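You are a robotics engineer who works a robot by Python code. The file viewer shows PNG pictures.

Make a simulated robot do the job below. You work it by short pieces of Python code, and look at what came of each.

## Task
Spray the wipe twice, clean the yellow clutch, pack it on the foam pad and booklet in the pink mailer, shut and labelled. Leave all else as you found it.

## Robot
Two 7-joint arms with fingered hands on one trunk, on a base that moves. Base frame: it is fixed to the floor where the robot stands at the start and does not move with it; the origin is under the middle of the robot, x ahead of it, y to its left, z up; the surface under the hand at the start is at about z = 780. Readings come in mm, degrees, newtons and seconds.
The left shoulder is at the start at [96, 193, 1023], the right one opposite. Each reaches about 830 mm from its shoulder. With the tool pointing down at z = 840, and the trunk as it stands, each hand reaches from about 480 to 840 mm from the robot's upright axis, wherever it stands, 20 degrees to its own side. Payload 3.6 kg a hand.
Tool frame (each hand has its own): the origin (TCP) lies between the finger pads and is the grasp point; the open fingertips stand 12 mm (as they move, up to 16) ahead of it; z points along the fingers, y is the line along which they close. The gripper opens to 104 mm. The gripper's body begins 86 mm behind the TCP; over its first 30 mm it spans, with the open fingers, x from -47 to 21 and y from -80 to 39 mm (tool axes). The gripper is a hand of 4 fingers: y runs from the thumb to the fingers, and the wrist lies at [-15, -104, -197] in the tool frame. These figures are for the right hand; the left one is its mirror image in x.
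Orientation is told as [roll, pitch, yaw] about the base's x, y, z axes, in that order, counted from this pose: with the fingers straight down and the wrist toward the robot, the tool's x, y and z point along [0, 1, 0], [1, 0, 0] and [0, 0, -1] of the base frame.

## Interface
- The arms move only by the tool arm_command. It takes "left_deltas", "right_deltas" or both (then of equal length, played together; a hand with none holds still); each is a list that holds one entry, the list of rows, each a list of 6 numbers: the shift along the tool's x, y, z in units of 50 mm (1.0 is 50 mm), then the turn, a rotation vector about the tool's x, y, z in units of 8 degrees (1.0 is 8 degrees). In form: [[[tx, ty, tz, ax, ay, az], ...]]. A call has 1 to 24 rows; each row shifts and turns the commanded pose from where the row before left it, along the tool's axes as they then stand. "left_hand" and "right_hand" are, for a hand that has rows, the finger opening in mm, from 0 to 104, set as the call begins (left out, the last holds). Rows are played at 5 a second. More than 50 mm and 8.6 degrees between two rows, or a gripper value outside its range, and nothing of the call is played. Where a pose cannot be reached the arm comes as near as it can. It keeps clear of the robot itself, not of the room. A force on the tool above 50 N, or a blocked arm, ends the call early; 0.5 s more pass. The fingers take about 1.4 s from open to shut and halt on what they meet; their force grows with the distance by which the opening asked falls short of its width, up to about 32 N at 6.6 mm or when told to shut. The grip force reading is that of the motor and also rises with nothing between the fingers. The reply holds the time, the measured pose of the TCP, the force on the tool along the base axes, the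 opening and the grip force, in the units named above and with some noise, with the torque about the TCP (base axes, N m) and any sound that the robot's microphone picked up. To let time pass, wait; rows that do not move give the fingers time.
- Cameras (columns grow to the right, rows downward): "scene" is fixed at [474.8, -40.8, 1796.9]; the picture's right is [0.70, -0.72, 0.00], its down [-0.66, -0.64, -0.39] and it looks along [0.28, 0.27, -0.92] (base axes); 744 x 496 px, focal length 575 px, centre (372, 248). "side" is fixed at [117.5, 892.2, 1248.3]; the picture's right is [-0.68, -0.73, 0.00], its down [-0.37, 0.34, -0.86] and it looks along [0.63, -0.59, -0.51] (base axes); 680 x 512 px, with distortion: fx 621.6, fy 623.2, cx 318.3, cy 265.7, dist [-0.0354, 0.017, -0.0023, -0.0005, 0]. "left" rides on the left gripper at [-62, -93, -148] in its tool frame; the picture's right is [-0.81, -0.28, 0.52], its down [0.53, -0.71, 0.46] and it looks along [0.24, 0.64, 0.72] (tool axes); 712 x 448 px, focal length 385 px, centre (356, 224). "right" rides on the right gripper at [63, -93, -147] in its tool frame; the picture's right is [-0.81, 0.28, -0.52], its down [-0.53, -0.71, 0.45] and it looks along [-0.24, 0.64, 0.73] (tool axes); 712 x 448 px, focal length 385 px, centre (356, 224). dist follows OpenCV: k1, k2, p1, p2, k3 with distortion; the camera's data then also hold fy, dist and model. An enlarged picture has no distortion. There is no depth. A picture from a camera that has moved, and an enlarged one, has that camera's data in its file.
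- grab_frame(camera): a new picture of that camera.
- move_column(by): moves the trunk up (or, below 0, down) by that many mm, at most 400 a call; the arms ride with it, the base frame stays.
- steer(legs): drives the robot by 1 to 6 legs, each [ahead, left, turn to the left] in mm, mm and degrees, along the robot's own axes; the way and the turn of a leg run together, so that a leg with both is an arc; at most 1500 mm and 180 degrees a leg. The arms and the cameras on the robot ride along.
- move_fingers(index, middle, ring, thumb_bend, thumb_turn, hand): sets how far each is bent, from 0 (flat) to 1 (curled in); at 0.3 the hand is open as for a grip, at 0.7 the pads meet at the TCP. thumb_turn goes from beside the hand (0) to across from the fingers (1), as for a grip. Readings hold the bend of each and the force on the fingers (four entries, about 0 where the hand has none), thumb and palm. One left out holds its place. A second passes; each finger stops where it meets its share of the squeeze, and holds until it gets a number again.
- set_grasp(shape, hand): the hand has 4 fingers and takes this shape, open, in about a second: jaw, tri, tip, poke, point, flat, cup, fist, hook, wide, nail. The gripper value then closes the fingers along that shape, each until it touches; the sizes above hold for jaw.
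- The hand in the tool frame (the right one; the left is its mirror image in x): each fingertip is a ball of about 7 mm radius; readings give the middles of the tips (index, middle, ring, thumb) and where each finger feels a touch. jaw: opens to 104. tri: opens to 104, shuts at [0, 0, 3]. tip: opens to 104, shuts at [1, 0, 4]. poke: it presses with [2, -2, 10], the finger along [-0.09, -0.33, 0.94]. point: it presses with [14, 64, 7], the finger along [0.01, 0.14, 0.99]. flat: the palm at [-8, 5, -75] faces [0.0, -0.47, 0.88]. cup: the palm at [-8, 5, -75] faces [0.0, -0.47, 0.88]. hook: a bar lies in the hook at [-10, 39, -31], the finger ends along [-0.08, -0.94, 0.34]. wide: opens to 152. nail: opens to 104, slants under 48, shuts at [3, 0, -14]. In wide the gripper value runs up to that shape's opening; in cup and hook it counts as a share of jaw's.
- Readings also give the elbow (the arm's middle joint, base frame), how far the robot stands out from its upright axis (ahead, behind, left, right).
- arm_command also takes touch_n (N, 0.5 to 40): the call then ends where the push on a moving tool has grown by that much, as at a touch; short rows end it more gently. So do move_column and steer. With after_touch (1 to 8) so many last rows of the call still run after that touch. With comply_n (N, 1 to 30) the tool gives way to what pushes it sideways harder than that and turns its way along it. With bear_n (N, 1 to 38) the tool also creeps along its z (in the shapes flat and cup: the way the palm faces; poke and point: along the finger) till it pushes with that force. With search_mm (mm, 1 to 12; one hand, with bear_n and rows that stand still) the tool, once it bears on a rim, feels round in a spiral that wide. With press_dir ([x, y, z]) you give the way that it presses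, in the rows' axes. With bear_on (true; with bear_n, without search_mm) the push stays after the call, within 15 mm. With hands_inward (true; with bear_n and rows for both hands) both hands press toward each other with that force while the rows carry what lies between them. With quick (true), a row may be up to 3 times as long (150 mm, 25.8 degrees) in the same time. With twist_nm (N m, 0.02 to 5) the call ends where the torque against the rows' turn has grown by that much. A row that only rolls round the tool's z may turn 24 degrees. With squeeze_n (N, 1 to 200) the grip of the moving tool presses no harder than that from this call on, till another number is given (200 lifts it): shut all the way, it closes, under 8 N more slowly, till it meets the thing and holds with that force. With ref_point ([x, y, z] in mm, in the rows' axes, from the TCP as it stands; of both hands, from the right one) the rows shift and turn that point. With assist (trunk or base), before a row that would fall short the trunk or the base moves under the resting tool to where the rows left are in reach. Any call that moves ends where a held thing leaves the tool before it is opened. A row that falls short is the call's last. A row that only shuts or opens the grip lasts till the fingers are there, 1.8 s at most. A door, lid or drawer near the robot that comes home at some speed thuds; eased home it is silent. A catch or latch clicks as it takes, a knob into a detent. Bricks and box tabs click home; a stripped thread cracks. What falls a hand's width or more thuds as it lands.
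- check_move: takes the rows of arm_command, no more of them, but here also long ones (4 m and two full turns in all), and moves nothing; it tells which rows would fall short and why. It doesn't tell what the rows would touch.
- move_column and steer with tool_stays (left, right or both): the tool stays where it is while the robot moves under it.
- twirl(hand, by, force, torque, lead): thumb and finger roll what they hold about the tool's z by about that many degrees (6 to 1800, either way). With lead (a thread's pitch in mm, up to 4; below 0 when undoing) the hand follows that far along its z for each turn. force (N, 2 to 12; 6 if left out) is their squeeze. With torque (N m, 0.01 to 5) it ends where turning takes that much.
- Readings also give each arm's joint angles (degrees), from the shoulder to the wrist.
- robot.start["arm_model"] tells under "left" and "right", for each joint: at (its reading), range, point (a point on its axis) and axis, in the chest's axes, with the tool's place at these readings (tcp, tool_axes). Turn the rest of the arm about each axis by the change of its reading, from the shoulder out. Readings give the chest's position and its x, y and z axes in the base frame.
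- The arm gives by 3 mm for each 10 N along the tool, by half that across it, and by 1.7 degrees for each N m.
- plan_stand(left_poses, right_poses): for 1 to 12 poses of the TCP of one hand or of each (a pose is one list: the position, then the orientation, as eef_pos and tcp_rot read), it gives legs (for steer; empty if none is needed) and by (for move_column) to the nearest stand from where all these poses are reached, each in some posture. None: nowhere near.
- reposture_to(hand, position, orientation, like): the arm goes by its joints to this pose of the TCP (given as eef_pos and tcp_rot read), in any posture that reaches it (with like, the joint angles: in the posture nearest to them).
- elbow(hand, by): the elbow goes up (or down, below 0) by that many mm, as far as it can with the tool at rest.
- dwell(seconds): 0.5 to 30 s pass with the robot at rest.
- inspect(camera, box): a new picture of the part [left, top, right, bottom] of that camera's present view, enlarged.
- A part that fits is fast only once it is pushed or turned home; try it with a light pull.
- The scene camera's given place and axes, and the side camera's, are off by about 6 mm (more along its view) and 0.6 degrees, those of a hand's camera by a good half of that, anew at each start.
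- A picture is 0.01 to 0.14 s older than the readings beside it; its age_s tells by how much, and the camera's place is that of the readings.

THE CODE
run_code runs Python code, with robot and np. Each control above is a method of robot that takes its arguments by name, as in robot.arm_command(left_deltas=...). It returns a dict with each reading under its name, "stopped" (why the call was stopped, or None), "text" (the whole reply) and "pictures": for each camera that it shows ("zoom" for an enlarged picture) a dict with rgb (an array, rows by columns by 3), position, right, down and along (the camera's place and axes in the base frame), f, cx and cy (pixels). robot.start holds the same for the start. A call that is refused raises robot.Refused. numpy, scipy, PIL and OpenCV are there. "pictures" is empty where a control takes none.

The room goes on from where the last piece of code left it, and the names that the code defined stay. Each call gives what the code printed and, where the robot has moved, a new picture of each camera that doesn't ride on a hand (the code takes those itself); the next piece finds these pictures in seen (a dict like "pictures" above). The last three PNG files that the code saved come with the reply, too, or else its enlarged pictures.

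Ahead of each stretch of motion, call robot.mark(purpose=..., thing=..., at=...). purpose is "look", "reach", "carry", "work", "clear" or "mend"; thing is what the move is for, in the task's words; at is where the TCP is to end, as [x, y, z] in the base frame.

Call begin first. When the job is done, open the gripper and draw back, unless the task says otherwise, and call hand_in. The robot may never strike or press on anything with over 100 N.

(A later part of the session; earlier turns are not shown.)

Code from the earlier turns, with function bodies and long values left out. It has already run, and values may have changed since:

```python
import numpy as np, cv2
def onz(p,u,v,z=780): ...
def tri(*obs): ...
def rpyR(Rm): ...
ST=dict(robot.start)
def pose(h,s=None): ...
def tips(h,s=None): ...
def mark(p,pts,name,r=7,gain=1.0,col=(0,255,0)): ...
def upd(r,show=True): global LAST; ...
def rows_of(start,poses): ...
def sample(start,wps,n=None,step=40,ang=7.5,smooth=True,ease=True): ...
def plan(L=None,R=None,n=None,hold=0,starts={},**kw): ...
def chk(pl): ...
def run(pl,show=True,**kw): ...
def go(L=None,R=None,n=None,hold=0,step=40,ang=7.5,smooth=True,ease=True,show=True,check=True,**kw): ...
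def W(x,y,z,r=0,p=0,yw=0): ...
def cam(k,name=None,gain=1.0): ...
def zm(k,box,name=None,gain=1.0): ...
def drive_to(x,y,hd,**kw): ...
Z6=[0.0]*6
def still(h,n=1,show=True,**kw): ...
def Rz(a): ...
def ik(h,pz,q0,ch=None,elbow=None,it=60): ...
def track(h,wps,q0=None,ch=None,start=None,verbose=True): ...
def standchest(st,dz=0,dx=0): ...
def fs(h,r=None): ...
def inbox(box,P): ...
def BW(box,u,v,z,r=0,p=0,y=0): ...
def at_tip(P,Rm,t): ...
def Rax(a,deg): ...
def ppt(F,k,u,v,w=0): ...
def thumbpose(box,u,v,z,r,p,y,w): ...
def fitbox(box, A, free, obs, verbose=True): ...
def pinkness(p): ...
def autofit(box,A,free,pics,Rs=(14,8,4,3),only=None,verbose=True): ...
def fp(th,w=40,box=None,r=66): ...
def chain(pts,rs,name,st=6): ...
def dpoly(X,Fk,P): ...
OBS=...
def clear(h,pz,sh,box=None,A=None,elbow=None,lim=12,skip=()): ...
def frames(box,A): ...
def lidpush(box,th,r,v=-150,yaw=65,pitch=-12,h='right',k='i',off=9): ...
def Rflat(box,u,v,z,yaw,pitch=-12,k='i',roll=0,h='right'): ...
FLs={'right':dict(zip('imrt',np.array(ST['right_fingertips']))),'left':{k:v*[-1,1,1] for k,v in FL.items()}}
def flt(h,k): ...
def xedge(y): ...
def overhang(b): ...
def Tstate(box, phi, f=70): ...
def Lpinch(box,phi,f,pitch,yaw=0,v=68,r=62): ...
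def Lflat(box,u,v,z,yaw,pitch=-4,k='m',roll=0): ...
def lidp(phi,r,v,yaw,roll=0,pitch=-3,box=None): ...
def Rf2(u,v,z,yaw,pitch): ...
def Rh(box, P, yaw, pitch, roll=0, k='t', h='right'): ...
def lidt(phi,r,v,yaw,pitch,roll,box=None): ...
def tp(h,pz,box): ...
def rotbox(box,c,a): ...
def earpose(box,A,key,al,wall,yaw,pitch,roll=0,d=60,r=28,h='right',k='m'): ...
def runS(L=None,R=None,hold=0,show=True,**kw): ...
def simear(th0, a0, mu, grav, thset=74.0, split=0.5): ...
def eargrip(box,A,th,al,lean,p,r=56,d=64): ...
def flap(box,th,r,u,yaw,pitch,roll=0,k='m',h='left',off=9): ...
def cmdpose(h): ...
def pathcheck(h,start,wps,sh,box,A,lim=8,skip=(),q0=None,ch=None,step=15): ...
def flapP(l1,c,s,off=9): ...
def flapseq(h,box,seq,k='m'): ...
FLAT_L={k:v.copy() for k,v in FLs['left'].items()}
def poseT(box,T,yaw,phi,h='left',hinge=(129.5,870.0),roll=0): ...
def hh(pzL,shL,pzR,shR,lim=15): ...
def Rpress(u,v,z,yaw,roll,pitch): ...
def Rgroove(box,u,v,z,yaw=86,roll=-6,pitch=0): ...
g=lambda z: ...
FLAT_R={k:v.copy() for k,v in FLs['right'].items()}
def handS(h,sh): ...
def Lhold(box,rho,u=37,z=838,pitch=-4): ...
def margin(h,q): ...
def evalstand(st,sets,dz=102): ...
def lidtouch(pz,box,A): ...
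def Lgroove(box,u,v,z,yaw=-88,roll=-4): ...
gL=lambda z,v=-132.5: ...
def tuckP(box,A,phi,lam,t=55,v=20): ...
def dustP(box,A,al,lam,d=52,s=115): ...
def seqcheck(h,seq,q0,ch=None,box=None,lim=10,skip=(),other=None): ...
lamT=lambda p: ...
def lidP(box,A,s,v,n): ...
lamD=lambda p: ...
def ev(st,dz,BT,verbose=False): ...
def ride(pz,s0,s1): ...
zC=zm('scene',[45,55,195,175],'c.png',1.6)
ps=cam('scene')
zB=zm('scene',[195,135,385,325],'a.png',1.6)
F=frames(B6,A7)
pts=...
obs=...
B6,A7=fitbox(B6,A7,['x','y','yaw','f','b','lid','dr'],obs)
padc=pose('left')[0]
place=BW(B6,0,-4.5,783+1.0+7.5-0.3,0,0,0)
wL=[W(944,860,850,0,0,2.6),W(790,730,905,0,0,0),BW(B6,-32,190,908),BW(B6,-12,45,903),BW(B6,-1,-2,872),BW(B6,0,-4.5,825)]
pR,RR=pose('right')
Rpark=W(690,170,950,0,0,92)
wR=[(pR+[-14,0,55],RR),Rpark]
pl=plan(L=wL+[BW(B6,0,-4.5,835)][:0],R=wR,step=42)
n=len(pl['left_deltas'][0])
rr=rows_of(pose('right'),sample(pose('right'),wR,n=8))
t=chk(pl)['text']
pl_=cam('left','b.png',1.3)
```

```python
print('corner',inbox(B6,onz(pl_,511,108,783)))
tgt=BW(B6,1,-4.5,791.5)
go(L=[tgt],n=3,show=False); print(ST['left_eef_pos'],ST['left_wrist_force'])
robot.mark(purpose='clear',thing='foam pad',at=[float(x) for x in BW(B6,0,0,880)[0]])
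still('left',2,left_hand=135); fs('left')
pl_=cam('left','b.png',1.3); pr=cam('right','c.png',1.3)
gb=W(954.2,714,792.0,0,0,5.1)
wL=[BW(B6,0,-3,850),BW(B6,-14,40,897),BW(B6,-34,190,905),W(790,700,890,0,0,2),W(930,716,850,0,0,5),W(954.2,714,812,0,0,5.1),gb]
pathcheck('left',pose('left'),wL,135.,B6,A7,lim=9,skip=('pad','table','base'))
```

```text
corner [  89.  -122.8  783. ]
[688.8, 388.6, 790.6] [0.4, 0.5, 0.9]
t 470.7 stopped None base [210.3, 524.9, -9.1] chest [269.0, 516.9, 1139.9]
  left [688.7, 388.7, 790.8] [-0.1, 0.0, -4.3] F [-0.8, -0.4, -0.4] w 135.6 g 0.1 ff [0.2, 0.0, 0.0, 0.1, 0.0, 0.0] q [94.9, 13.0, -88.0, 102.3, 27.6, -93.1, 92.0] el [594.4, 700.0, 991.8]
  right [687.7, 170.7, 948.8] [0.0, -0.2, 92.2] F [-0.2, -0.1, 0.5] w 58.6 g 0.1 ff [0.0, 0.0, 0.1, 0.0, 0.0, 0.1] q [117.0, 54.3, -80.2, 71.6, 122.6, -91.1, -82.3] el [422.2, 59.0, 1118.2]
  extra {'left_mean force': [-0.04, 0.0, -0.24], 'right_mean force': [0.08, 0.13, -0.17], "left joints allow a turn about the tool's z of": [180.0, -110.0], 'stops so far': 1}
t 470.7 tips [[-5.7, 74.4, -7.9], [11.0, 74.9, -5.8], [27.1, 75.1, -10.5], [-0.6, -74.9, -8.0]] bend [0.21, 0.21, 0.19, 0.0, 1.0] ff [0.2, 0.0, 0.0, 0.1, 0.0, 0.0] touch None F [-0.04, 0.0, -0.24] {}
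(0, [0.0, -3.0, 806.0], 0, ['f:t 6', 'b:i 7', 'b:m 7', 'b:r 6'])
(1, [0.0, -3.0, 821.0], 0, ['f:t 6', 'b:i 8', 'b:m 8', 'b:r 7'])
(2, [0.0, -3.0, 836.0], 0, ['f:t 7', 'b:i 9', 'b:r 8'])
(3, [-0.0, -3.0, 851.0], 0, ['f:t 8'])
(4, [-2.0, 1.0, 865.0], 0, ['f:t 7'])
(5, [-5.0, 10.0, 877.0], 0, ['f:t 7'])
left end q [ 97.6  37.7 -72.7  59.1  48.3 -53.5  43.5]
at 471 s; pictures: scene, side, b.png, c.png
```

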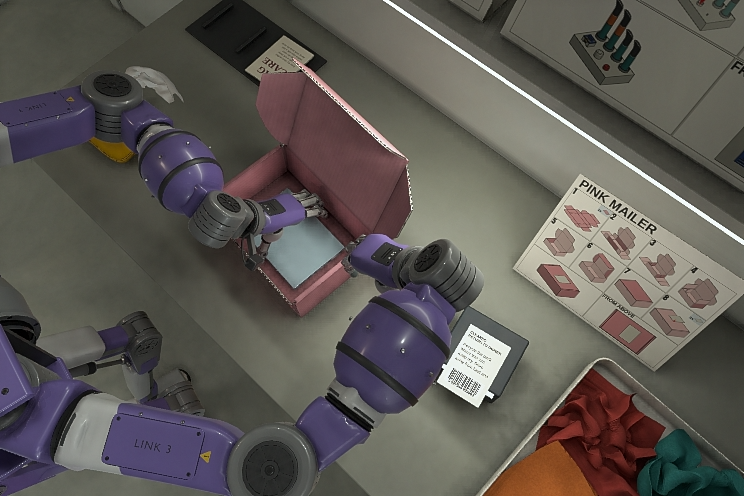

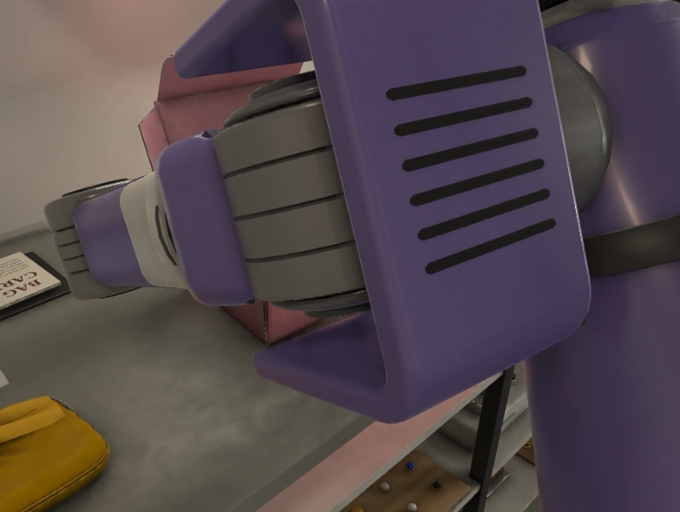

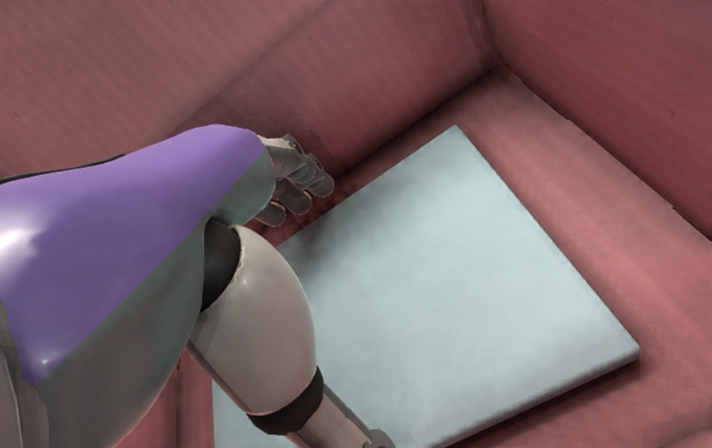

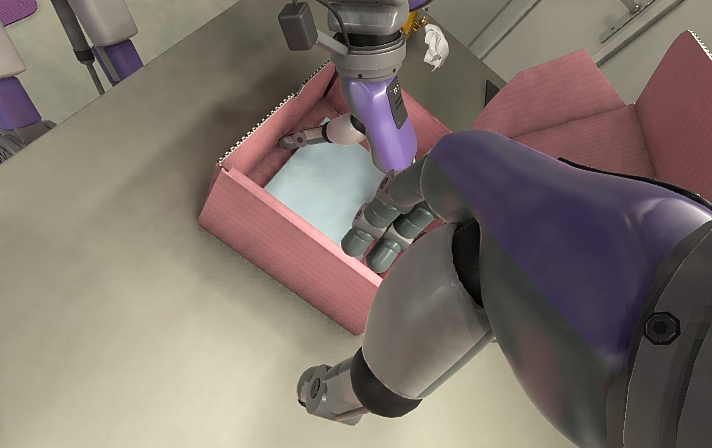

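```python
gb=W(953.3,713,791.8,0,0,5.1)
wL=[BW(B6,1,-3,850),BW(B6,-12,40,899),BW(B6,-34,190,905),W(790,700,890,0,0,2),W(930,714,850,0,0,5),W(953.3,713,815,0,0,5.1)]
robot.mark(purpose='reach',thing='booklet',at=[float(x) for x in gb[0]])
go(L=wL,step=44,show=False); print(ST['left_eef_pos'],ST['left_tcp_rot'],ST['left_joint angles'])
pl_=cam('left'); BKC=np.array([(887.8,756.0,796.8),(895.5,667.2,796.8),(1019.3,677.3,796.8),(1011.5,767,796.8)])
mark(pl_,BKC,'b.png',r=1.5,gain=1.3)
zP=zm('scene',[195,135,385,325],'a.png',1.6)
```

```text
[953.4, 715.2, 814.4] [0.3, 0.3, 5.2] [98.8, 38.6, -71.0, 61.0, 48.8, -56.9, 42.5]
at 474 s; pictures: scene, side, b.png, a.png
```

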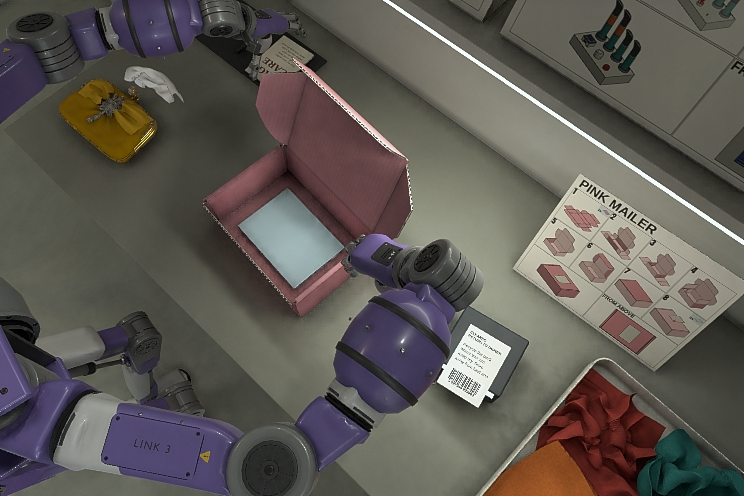

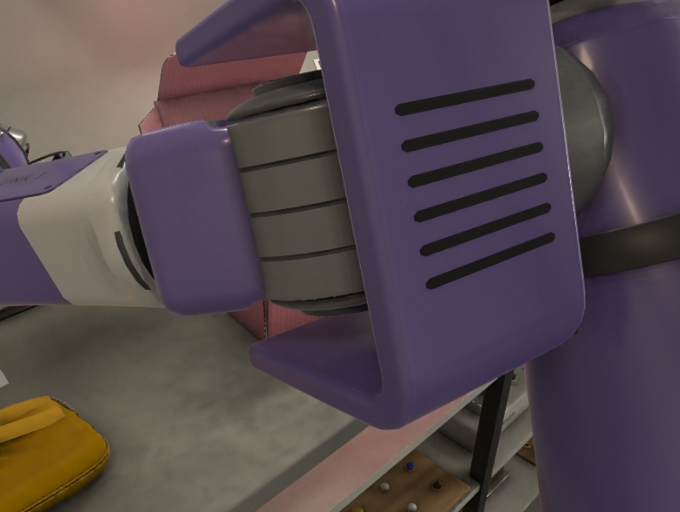

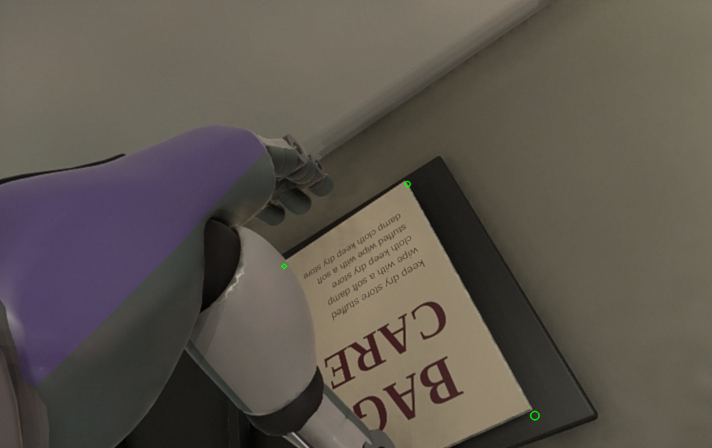

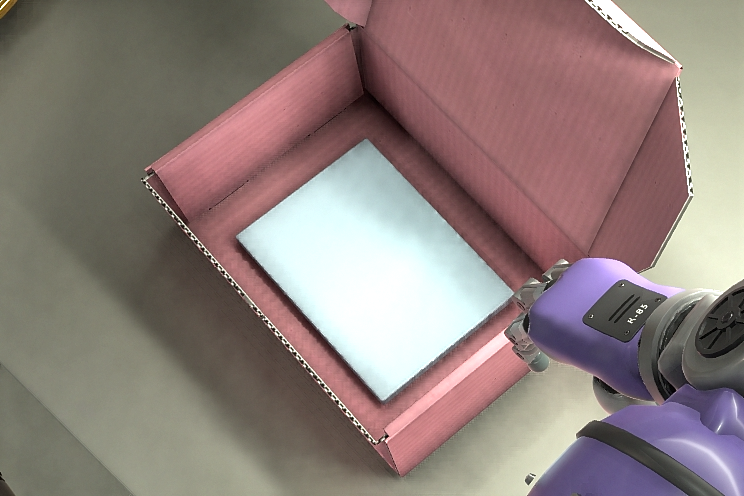

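```python
print('pad in box',[np.round(inbox(B6,onz(zP,*p,791)),1) for p in((236,236),(367,139),(382,400))])
go(L=[W(953.6,714,791.6,0,0,5.1)],n=2,show=False); print(ST['left_eef_pos'])
still('left',3,left_hand=0,squeeze_n=8); fs('left'); print(np.round(tips('left'),1))
pl_=cam('left','b.png',1.3)
```

```text
pad in box [array([-62.9,  88.8, 791. ]), array([ 60.5,  87.6, 791. ]), array([-63.3, -83.8, 791. ])]
[954.2, 713.6, 791.1]
t 476.7 stopped None base [210.3, 525.0, -9.1] chest [267.2, 516.4, 1140.0]
  left [952.7, 713.5, 792.0] [-0.1, 0.1, 5.3] F [-0.4, -0.3, 2.5] w 120.9 g 8.4 ff [5.6, 4.0, 1.2, 0.0, 10.5, 0.1] q [98.0, 37.9, -73.3, 59.1, 48.9, -53.3, 43.7] el [587.1, 831.8, 1037.0]
  right [687.5, 170.7, 948.8] [0.0, -0.2, 92.2] F [-0.1, 0.5, 0.1] w 58.6 g 0.0 ff [0.0, 0.0, 0.0, 0.0, 0.1, 0.1] q [117.0, 54.3, -80.2, 71.6, 122.6, -91.1, -82.3] el [418.2, 53.3, 1118.7]
  extra {'left_mean force': [-0.15, 0.1, 0.94], 'left_touch': [[-7.6, 62.4, -5.4], [9.6, 60.6, -0.8], [27.3, 61.1, -5.4], [-1.0, -62.7, -5.6]], 'right_mean force': [-0.1, -0.23, -0.09], "left joints allow a turn about the tool's z of": [50.0, -60.0], 'stops so far': 1}
t 476.7 tips [[-5.4, 67.1, -2.7], [11.1, 66.1, -0.4], [26.7, 67.1, -4.4], [-0.5, -68.5, -4.6]] bend [0.26, 0.26, 0.25, 0.0, 0.98] ff [5.6, 4.0, 1.2, 0.0, 10.5, 0.1] touch [[-7.6, 62.4, -5.4], [9.6, 60.6, -0.8], [27.3, 61.1, -5.4], [-1.0, -62.7, -5.6]] F [-0.15, 0.1, 0.94] {}
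[[1020.   714.3  794.6]
 [1017.5  730.7  792.3]
 [1017.1  746.3  796.2]
 [ 884.5  706.7  796.7]]
at 477 s; pictures: scene, side, b.png
```

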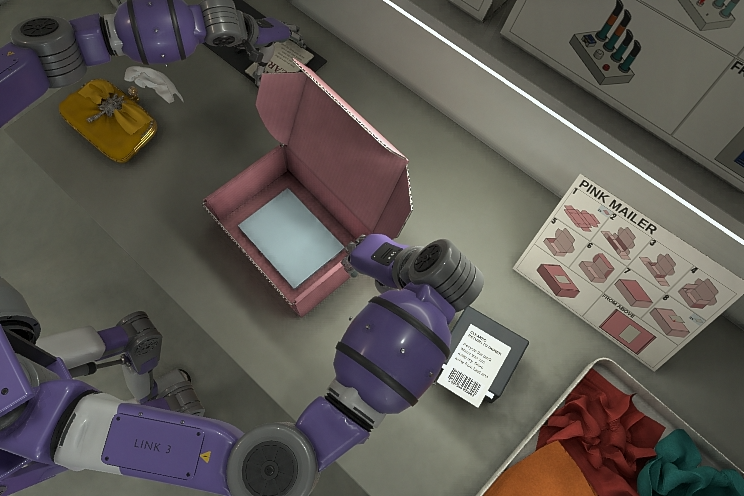

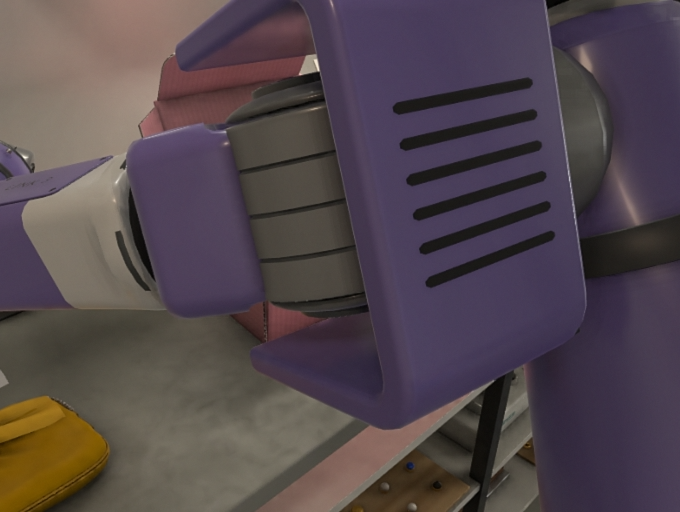

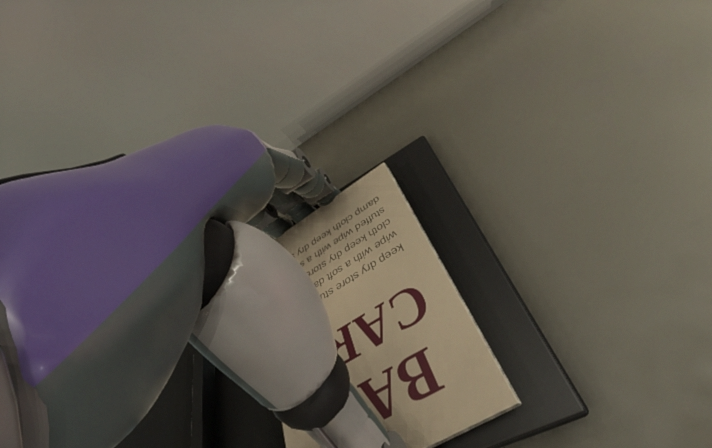

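```python
place=BW(B6,-0.3,-2,792.8)
robot.mark(purpose='carry',thing='booklet',at=[float(x) for x in place[0]])
wL=[W(948,713,840,0,0,5),W(790,695,895,0,0,2),BW(B6,-32,190,905),BW(B6,-12,45,900),BW(B6,-1,1,868),BW(B6,-0.3,-2,818)]
pathcheck('left',pose('left'),wL,122.,B6,A7,lim=7,skip=('pad','table','base'))
go(L=wL,step=42,show=False); print(ST['left_eef_pos'],ST['left_tcp_rot'],ST['left_gripper_width'],ST['left_finger forces'],ST['stopped'])
pl_=cam('left','b.png',1.0); pr=cam('right','c.png',1.1)
```

```text
left end q [ 97.4  13.  -86.4 104.3  30.3 -96.   91.8]
[690.6, 387.7, 818.2] [0.0, -0.1, -4.1] 119.9 [5.5, 4.7, 2.4, 0.0, 12.4, 0.1] None
at 481 s; pictures: scene, side, b.png, c.png
```

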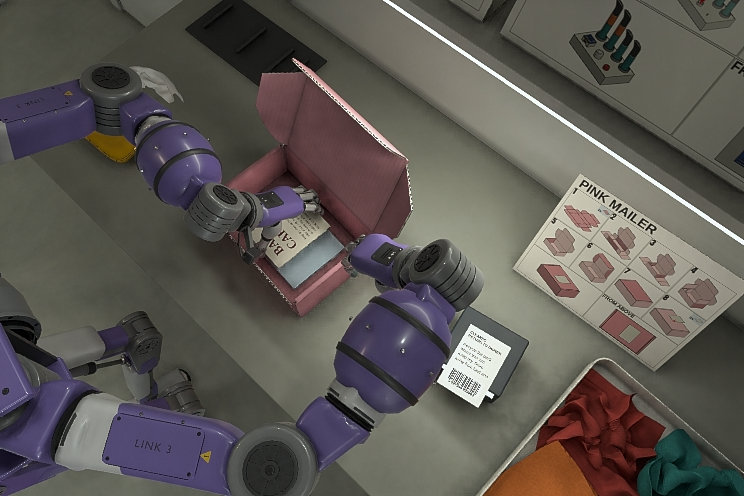

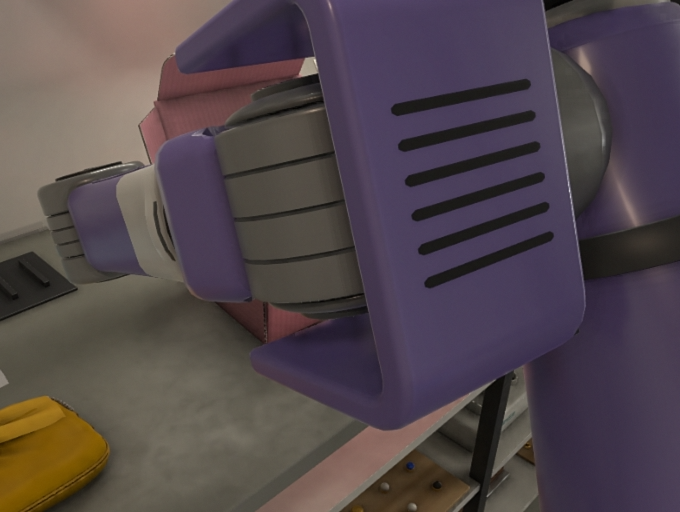

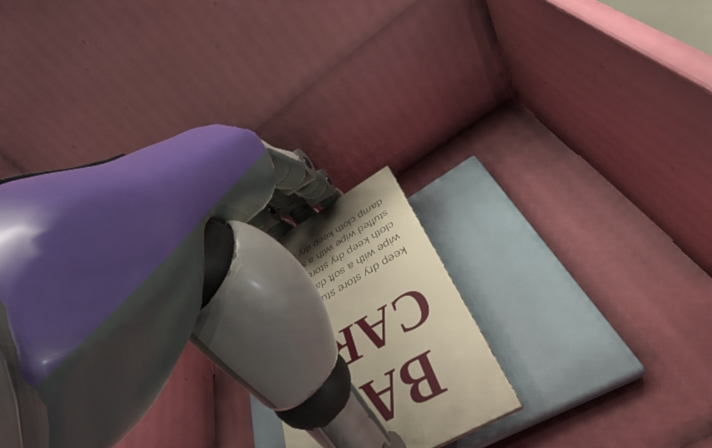

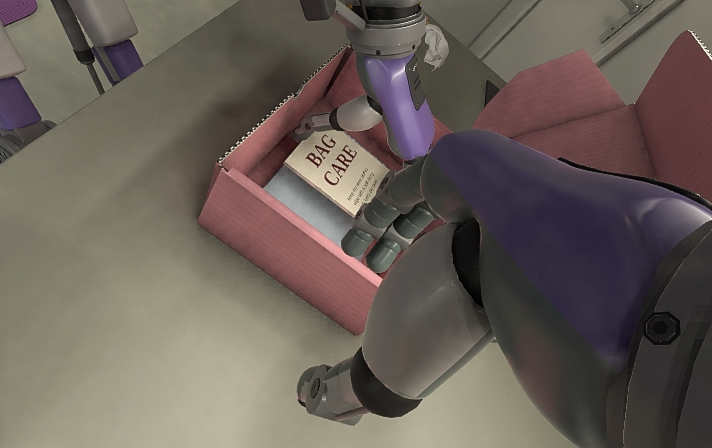

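```python
go(L=[BW(B6,0,-2,794.5)],n=3,show=False); print(ST['left_eef_pos'],ST['left_wrist_force'])
robot.mark(purpose='clear',thing='booklet',at=[float(x) for x in BW(B6,0,0,880)[0]])
still('left',2,left_hand=136,show=False); fs('left')
pl_=cam('left','b.png',1.0)
for nm,z,P in(('front seam',801,[(122,232),(160,276),(240,350),(330,424)]),('back frame',803,[(305,103),(370,142),(415,178),(460,218),(510,268)]),('right end',803,[(520,310),(480,358),(436,400),(400,428)]),('left end',803,[(135,190),(175,160),(215,133),(255,105)]),('ball',816,[(427,148)]),('base',808,[(452,186),(425,166),(440,195)]),('wipe',784,[(392,104),(432,108),(472,135),(520,143),(575,198)])):
    print(nm,[np.round(onz(zC,*p,z)[:2],1).tolist() for p in P])
```

```text
[687.5, 391.2, 796.2] [1.3, 0.0, 3.7]
t 482.9 tips [[-5.6, 75.2, -7.9], [10.9, 75.2, -6.3], [28.7, 75.2, -9.7], [-0.5, -75.7, -7.8]] bend [0.2, 0.21, 0.19, 0.0, 1.0] ff [0.0, 0.0, 0.0, 0.1, 0.0, 0.0] touch None F [0.38, -0.01, 0.6] {}
front seam [[543.1, 950.8], [541.2, 914.2], [543.6, 848.3], [549.3, 780.8]]
back frame [[655.5, 949.3], [664.1, 904.3], [666.6, 869.1], [667.5, 832.3], [666.5, 789.4]]
right end [[654.5, 765.6], [623.3, 757.1], [593.5, 753.0], [571.6, 752.7]]
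left end [[562.4, 966.1], [587.5, 967.3], [611.7, 966.8], [636.7, 966.9]]
ball [[679.5, 868.0]]
base [[675.7, 846.9], [673.7, 866.9], [668.1, 846.7]]
wipe [[690.7, 934.3], [703.9, 916.9], [707.9, 887.4], [722.3, 865.0], [720.5, 816.1]]
at 483 s; pictures: scene, side, b.png
```

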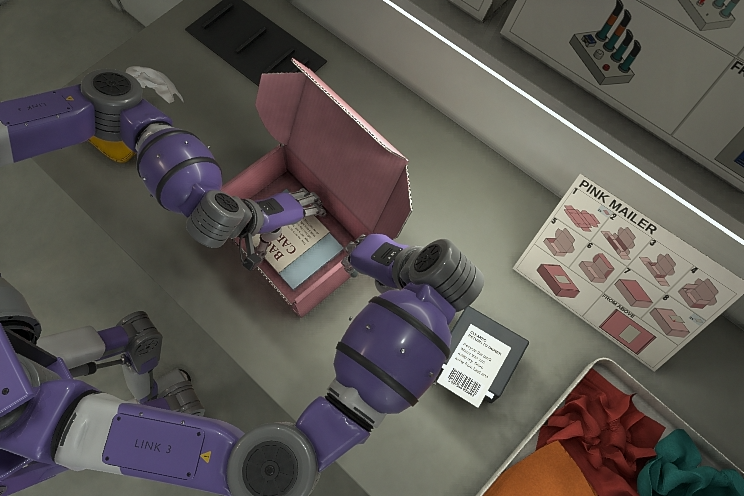

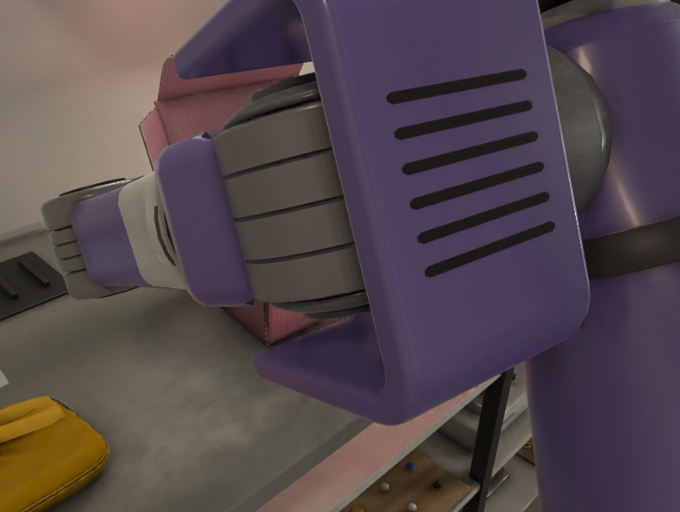

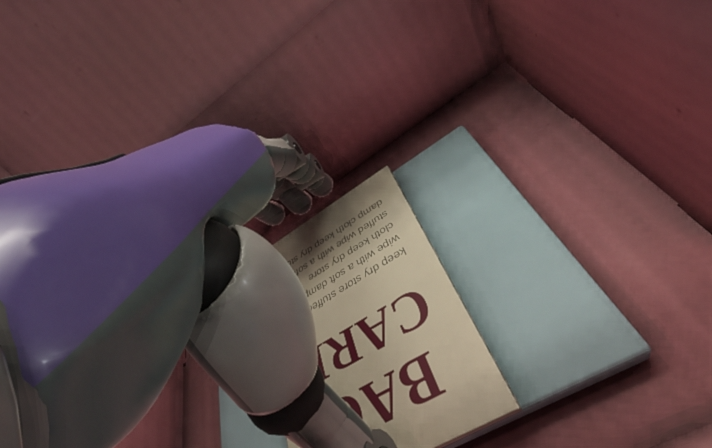

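```python
OBS['clutch']=((541,757,780),(667,962,826))
gc=W(603,884,792,0,0,12)
wL=[BW(B6,1,-3,850),BW(B6,-12,40,899),BW(B6,-26,190,905),W(690,730,890,0,0,4),W(640,850,868,0,0,10),W(606,883,848,0,0,12)]
q=pathcheck('left',pose('left'),wL,136.,B6,A7,lim=7,skip=('pad','table','base'))
track('left',[gc],q0=q,start=wL[-1])
pl=plan(L=wL,step=44); t=chk(pl)['text']
```

```text
(0, [0.0, -2.0, 808.0], 0, ['f:t 5', 'b:i 6', 'b:r 6'])
(1, [1.0, -3.0, 823.0], 0, ['f:t 7', 'b:i 7', 'b:r 6'])
left end q [ 86.8 113.1 -85.7 138.9  36.  -44.9  76. ]
left q [ 87.2 106.9 -97.1 134.3  20.2 -42.8  86.7] err 0.0 0.0 elbow [ 310.3 1015.7 1160.7] wrist [497.7 876.9 989.2]
15 rows: every row is in reach
left fingertips at the last pose, as now bent (base frame): [[678.0, 893.0, 857.0], [674.0, 910.0, 855.0], [671.0, 926.0, 859.0], [529.0, 867.0, 857.0]]
at 483 s; pictures: scene, side
```

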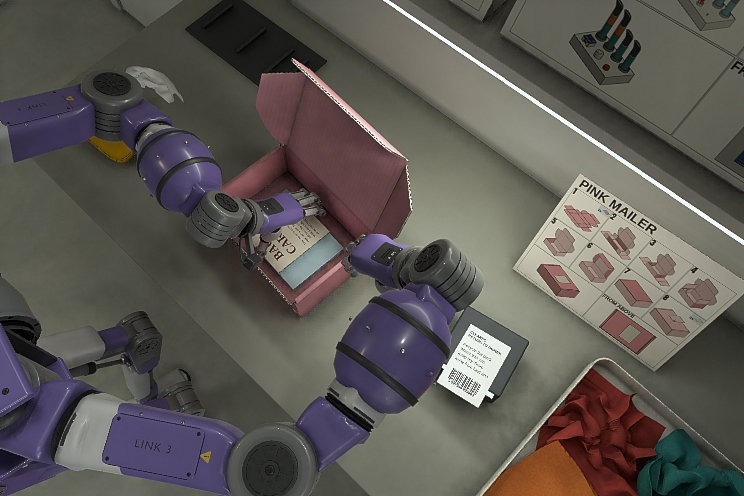

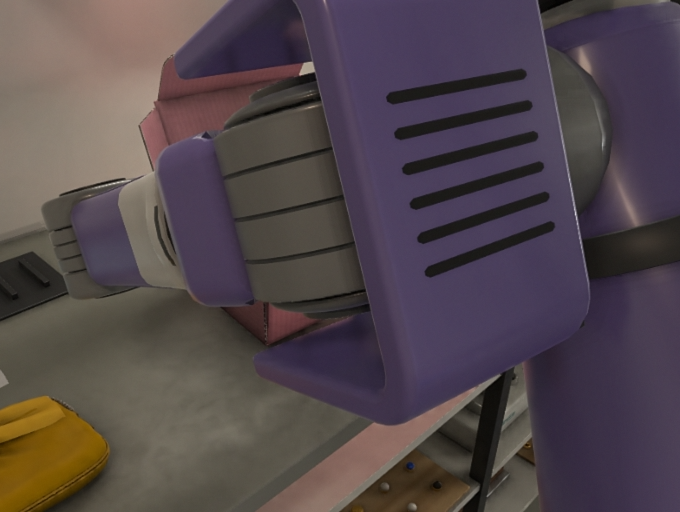

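```python
print(FLAT_R,FLAT_L,FLs)
```

```text
{'i': array([ 11.2,  97. , -24.1]), 'm': array([-10.5, 102.7, -15.9]), 'r': array([-31.8,  98.6, -24.7]), 't': array([ 40.9,  58. , -47.4])} {'i': array([-11.5,  96.6, -24.6]), 'm': array([ 11.2, 106.3, -19.3]), 'r': array([ 32.6,  97. , -24.1]), 't': array([-40.5,  57.2, -47.8])} {'right': {'i': array([  5.8,  80.3, -12.3]), 'm': array([-10.7,  81.2, -11.5]), 'r': array([-27.3,  82.5, -14.9]), 't': array([  2.1, -82.6, -13.3])}, 'left': {'i': array([ -5.4,  82.2, -13.6]), 'm': array([ 10.6,  83.8, -14. ]), 'r': array([ 27.9,  83.6, -17.6]), 't': array([ 19.6, -25. ,   1.9])}}
at 483 s; pictures: none, as the robot has not moved
```

```python
FLs={'right':{k:v.copy() for k,v in FLAT_R.items()},'left':{k:v.copy() for k,v in FLAT_L.items()}}
def flatR(h,box,psi,gam,roll=0):
    s=1 if h=='left' else -1
    f0=np.array([np.cos(np.radians(gam)),0,-np.sin(np.radians(gam))]); o0=np.array([0,s,0.])
    c,sn=np.cos(np.radians(psi)),np.sin(np.radians(psi)); f=c*f0-sn*o0; m=-(c*o0+sn*f0)
    if roll: m=Rax(f,roll*s)@m
    a=np.radians(28.1); y=np.cos(a)*f-np.sin(a)*m; z=np.sin(a)*f+np.cos(a)*m
    Rw=Rz(box[1]); return Rw@np.stack([np.cross(y,z),y,z],1),Rw@f,Rw@m
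def closeP(h,box,A,th,al,gam,psi=22,s=124,L=32,b=None,off=0):
    b=A['b'] if b is None else b; k='dl' if h=='left' else 'dr'; sg=1 if h=='left' else -1
    A_={**A,'b':b,'lid':180-th-b,k:al}; F=frames(box,A_)[k]; Rm,f,m=flatR(h,box,psi,gam)
    if al<90-psi: P=(F@np.array([172+s,sg*195,-1.5,1]))[:3]+L*f-(8.8+off)*m
    else: P=(F@np.array([172+s,sg*(195-L),-3-7.3-off,1]))[:3]
    return at_tip(P,Rm,FLs[h]['m'])
def Acl(A,th,al,ar,b): return {**A,'b':b,'lid':180-th-b,'dl':al,'dr':ar}
th0=180-A7['b']-A7['lid']; print(th0)
CS=[(th0,46,30,27,85.7,18),(th0,46,30,27,85.7,0),(th0-1,58,55,27,85.7,0),(th0-4,72,72,27,86,0),(105,88,88,27,88,0),(90,96,96,28,89,0),(72,98,98,30,89,0),(55,98,98,33,89,0),(38,98,98,35,89,0)]
def cseq(h,box,A,CS): return [(f'{c[0]:.0f}',closeP(h,box,A,c[0],c[1] if h=='left' else c[2],c[3],b=c[4],off=c[5]),'flat',Acl(A,c[0],c[1],c[2],c[4])) for c in CS]
STC=(90,470,-5.); chC=standchest(STC,102,-21)
for h in('left','right'):
    sq=cseq(h,B6,A7,CS); s0=ST['robot x, y, heading']
    start=BW(B6,0,25,900,0,0,9) if h=='left' else ride(pose('right'),s0,STC)
    q0,_,_,_=ik(h,start,ST[h+'_joint angles'],chC,it=100)
    q,_=track(h,[sq[0][1]],q0=q0,ch=chC,start=start)
    seqcheck(h,sq,q,chC,box=B6,lim=10)
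```

```text
117.17855898488015
left q [ 84.9  42.3 -30.3  87.6  91.  -49.1  77. ] err 0.0 0.0 elbow [394.1 836.5 982.1] wrist [ 646.4  734.8 1081.2]
117 [ 752.  542. 1038.] [-87.  27.   3.] q [ 85.  42. -30.  88.  91. -49.  77.] err 0.0 el [394. 836. 982.] [] 
117 [ 745.  526. 1041.] [-87.  27.   3.] q [ 85.  42. -32.  91.  88. -48.  81.] err 0.0 el [395. 835. 981.] ['dl:i 4', 'dl:m 5', 'dl:r 2'] 
116 [ 733.  515. 1045.] [-87.  27.   3.] q [ 85.  43. -32.  94.  85. -47.  86.] err 0.0 el [393. 838. 981.] ['dl:i 3', 'dl:m 4', 'dl:r 2'] 
113 [ 718.  501. 1050.] [-87.  27.   3.] q [ 84.  43. -33.  99.  82. -46.  91.] err 0.0 el [390. 840. 981.] ['dl:i 1', 'dl:m -0', 'dl:r -0'] 
105 [ 692.  492. 1052.] [-87.  27.   3.] q [ 82.  46. -33. 106.  78. -45.  98.] err 0.0 el [380. 850. 979.] ['dl:i 4', 'dl:m -0', 'dl:r 3'] 
90 [ 657.  489. 1047.] [-87.  28.   3.] q [ 78.  49. -33. 115.  74. -45. 106.] err 0.0 el [361. 866. 978.] ['dl:i 4', 'dl:m -0', 'dl:r 6'] 
72 [ 622.  489. 1031.] [-86.  30.   3.] q [ 72.  53. -31. 122.  70. -43. 111.] err 0.0 el [339. 882. 976.] ['dl:i 3', 'dl:m -0', 'dl:r 7'] 
55 [ 599.  491. 1007.] [-86.  33.   3.] q [ 67.  56. -31. 126.  69. -42. 115.] err 0.0 el [320. 893. 974.] ['dl:i 2', 'dl:m -0', 'dl:r 7'] 
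38 [583. 492. 976.] [-86.  35.   4.] q [ 62.  57. -31. 128.  66. -39. 115.] err 0.0 el [303. 899. 969.] ['dl:i 1', 'dl:m -0', 'dl:r 7'] 
right q [116.5  54.5 -83.   69.8 149.6 -38.5  38.6] err 0.0 0.0 elbow [ 328.4   17.7 1091. ] wrist [ 616.5   39.2 1071.8]
117 [ 747.  216. 1028.] [ 87.  27. -11.] q [116.  55. -83.  70. 150. -38.  39.] err 0.0 el [ 328.   18. 1091.] [] 
117 [ 742.  233. 1031.] [ 87.  27. -11.] q [117.  55. -84.  74. 148. -35.  41.] err 0.0 el [ 326.   15. 1094.] ['dr:i 8', 'dr:m 6', 'dr:r 8'] 
116 [ 720.  256. 1042.] [ 87.  27. -11.] q [120.  59. -88.  85. 145. -29.  48.] err 0.0 el [ 311.    5. 1105.] ['dr:i 8', 'dr:m 6', 'dr:r 8'] 
113 [ 706.  274. 1048.] [ 87.  27. -11.] q [123.  60. -91.  91. 142. -25.  53.] err 0.0 el [ 304.   -0. 1112.] ['dr:i 5', 'dr:m -0', 'dr:r 6'] 
105 [ 681.  287. 1050.] [ 87.  27. -11.] q [126.  64. -95.  99. 139. -20.  58.] err 0.0 el [ 288.   -9. 1120.] ['dr:i 7', 'dr:m -0', 'dr:r 8'] 
90 [ 646.  295. 1045.] [ 87.  28. -11.] q [ 130.   68. -101.  108.  134.  -16.   64.] err 0.0 el [ 265.  -19. 1128.] ['dr:i 7', 'dr:m -0', 'dr:r 10'] 
72 [ 612.  299. 1028.] [ 86.  30. -11.] q [ 133.   73. -106.  115.  129.  -14.   69.] err 0.0 el [ 242.  -27. 1129.] ['dr:i 6', 'dr:m -0'] 
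55 [ 588.  301. 1005.] [ 86.  33. -11.] q [ 134.   75. -111.  119.  126.  -12.   71.] err 0.0 el [ 228.  -31. 1127.] ['dr:i 5', 'dr:m -0'] 
38 [573. 302. 973.] [ 86.  35. -11.] q [ 129.   76. -111.  121.  127.  -10.   68.] err 0.0 el [ 222.  -33. 1118.] ['dr:i 4', 'dr:m -0']
at 483 s; pictures: none, as the robot has not moved
```

```python
s0=ST['robot x, y, heading']
Ppre=ride(W(612,880,868,0,0,12),STC,s0); print(Ppre[0],rpyR(Ppre[1]), ride(pose('right'),s0,STC)[0])
wL=[BW(B6,1,-3,850),BW(B6,-12,40,899),BW(B6,-26,190,905),W(718,760,888,0,0,4),Ppre]
q=pathcheck('left',pose('left'),wL,136.,B6,A7,lim=5,skip=('pad','table','base'))
track('left',[gc],q0=q,start=W(612,880,868,0,0,12),ch=chC)
robot.mark(purpose='reach',thing='yellow clutch',at=[float(x) for x in gc[0]])
go(L=wL,step=44)
```

```text
[760.3 896.5 868. ] [0.  0.  7.9] [591.5 150.8 948.8]
left end q [ 91.7  89.9 -72.6 109.2  58.5 -51.1  48.8]
left q [ 88.4  87.5 -75.7 105.7  48.4 -41.2  56.9] err 0.0 0.0 elbow [ 245.7  961.4 1103.8] wrist [497.7 876.9 989.2]
t 486.5 stopped None base [210.3, 524.9, -9.1] chest [268.1, 515.8, 1137.7]
  left [758.9, 897.8, 866.7] [0.1, -0.3, 7.9] F [0.3, 0.1, 0.0] w 135.9 g 0.1 ff [0.1, 0.0, 0.0, 0.1, 0.0, 0.0] q [87.2, 90.6, -68.2, 109.9, 58.2, -50.8, 49.4] el [391.2, 1007.2, 1124.6]
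  right [687.7, 170.6, 948.7] [0.0, -0.2, 92.2] F [0.5, 0.1, 0.0] w 58.6 g 0.1 ff [0.1, 0.1, 0.0, 0.1, 0.1, 0.0] q [117.2, 54.4, -80.1, 71.6, 122.6, -91.3, -82.1] el [418.7, 59.9, 1118.6]
  extra {"left joints allow a turn about the tool's z of": [180.0, -150.0], 'stops so far': 1}
at 486 s; pictures: scene, side
```

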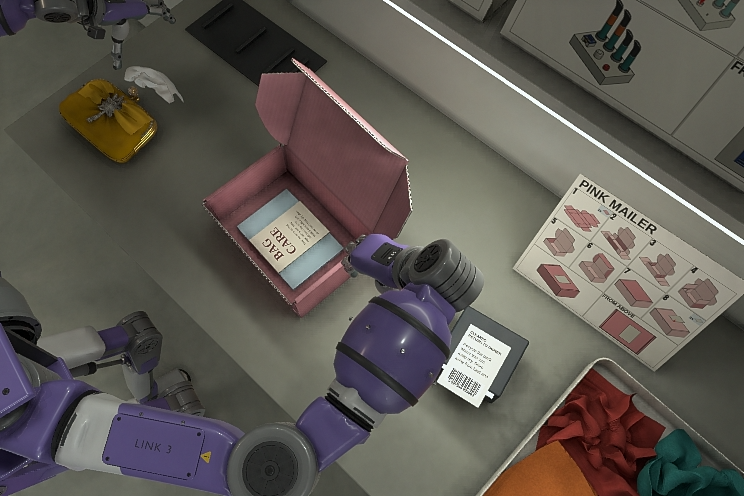

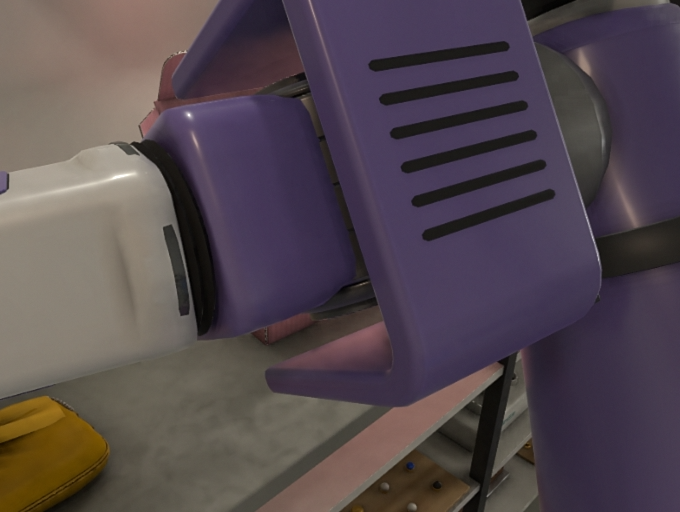

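```python
leg=drive_to(*STC); print(leg)
r=upd(robot.steer(legs=[leg]))
pl_=cam('left','a.png',1.4)
zc=zm('left',[250,130,570,330],'b.png',1.6)
```

```text
[-112.67632494940096, -69.2647770835514, 4.1]
t 488.1 stopped None base [91.4, 470.5, -5.1] chest [150.0, 464.1, 1138.2]
  left [611.3, 878.8, 868.5] [-0.1, 0.0, 12.2] F [-0.5, -0.2, 0.5] w 135.9 g 0.3 ff [0.0, 0.0, 0.1, 0.0, 0.0, 0.1] q [87.3, 90.4, -68.1, 109.7, 58.7, -51.1, 49.0] el [239.9, 962.4, 1124.6]
  right [594.8, 150.3, 948.5] [0.0, -0.1, 96.4] F [0.2, 0.0, 0.1] w 58.6 g 0.0 ff [0.0, 0.0, 0.0, 0.0, 0.1, 0.0] q [117.2, 54.4, -80.1, 71.6, 122.6, -91.3, -82.1] el [333.7, 21.6, 1118.5]
  extra {'stops so far': 1}
at 488 s; pictures: scene, side, a.png, b.png
```

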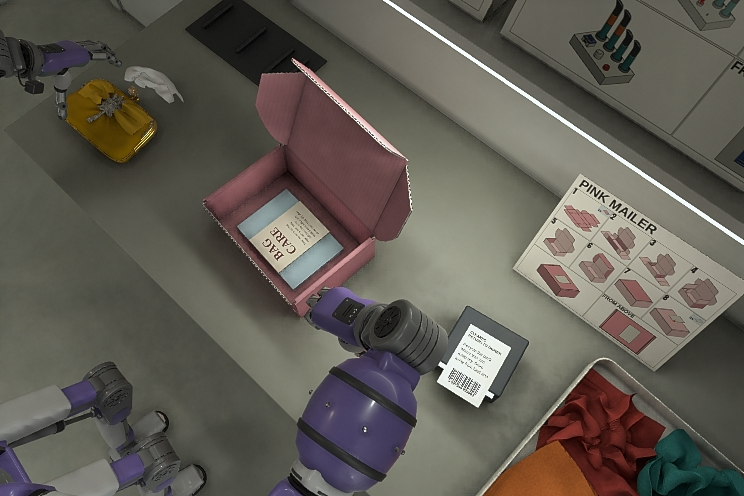

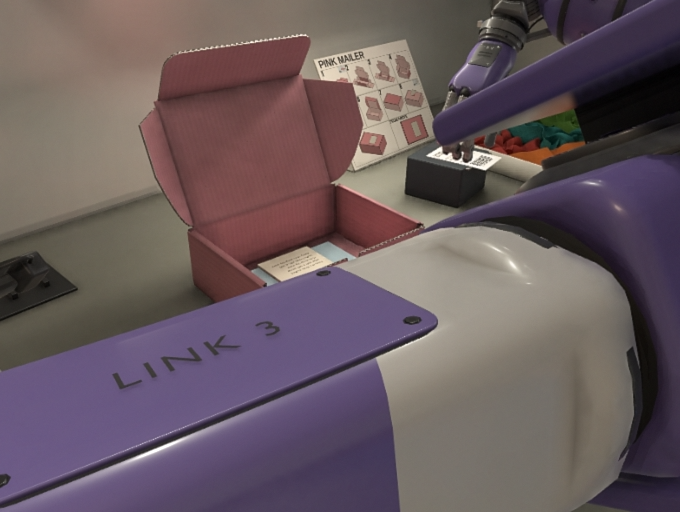

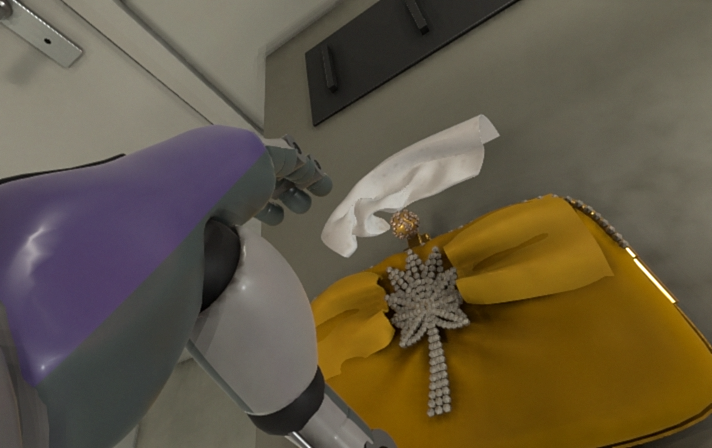

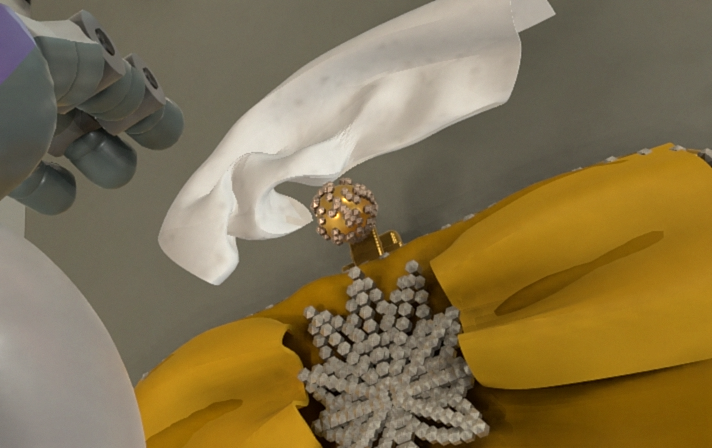

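```python
print('ball',tri((zC,427,148),(zc,345,211)))
print('brooch stem end',tri((zC,240,271),(pl_,438,412)))
print('brooch tip a',tri((zC,385,171),(zc,412,267)),'b',tri((zC,357,162),(zc,355,272)))
print('bow corner fr',tri((zC,417,331),(pl_,612,275)))
print('wipe corner',tri((zC,392,103),(zc,218,284)),tri((zC,634,196),(zc,555,11)),tri((zC,472,135),(zc,311,222)))
cand=W(603,884,792,0,0,12); T=lambda w,z: [cand[0]+cand[1]@np.array(t) for t in((-5.7,w,z),(11,w,z),(27,w,z-4),(0,-w,z))]
mark(zC,T(80,-12)+T(68,-3),'a.png',r=7.5,gain=1.5); mark(pl_,T(80,-12)+T(68,-3),'b.png',r=7.5,gain=1.4)
```

```text
ball (array([679.3, 867. , 817.2]), [0.0, 0.0])
brooch stem end (array([569.5, 869.6, 820.6]), [0.4, 0.4])
brooch tip a (array([648.9, 850.5, 834.3]), [4.5, 4.5]) b (array([643.9, 859.6, 843.6]), [0.9, 0.9])
bow corner fr (array([608.8, 778.2, 820.1]), [0.0, 0.0])
wipe corner (array([688.5, 924.1, 794.6]), [0.5, 0.5]) (array([742.3, 793.4, 786.3]), [0.3, 0.3]) (array([709.4, 893.5, 777.2]), [0.1, 0.1])
at 488 s; pictures: a.png, b.png
```

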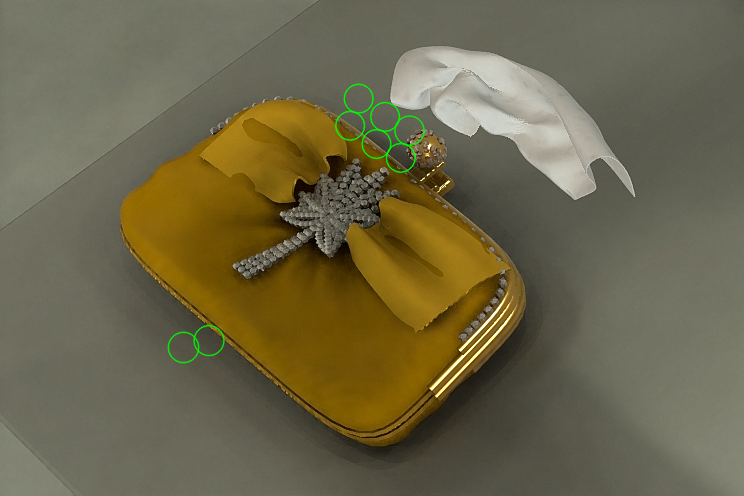

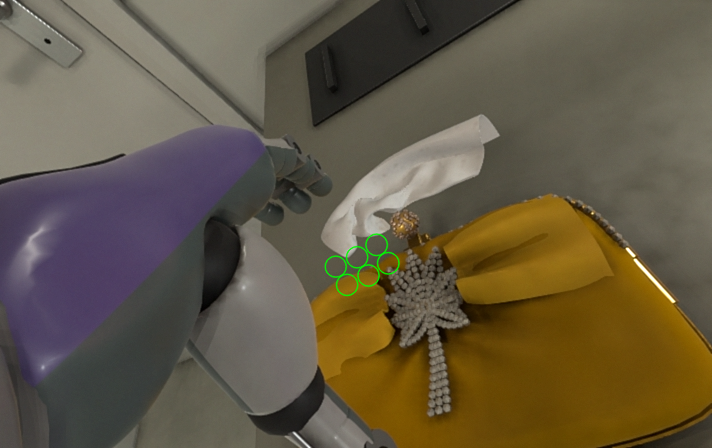

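```python
z1=zm('scene',[110,85,170,125],'a.png',1.6)
z2=zm('left',[360,195,480,275],'b.png',1.8)
z3=zm('left',[520,180,712,330],'c.png',1.6)
```

```text
at 488 s; pictures: a.png, b.png, c.png
```

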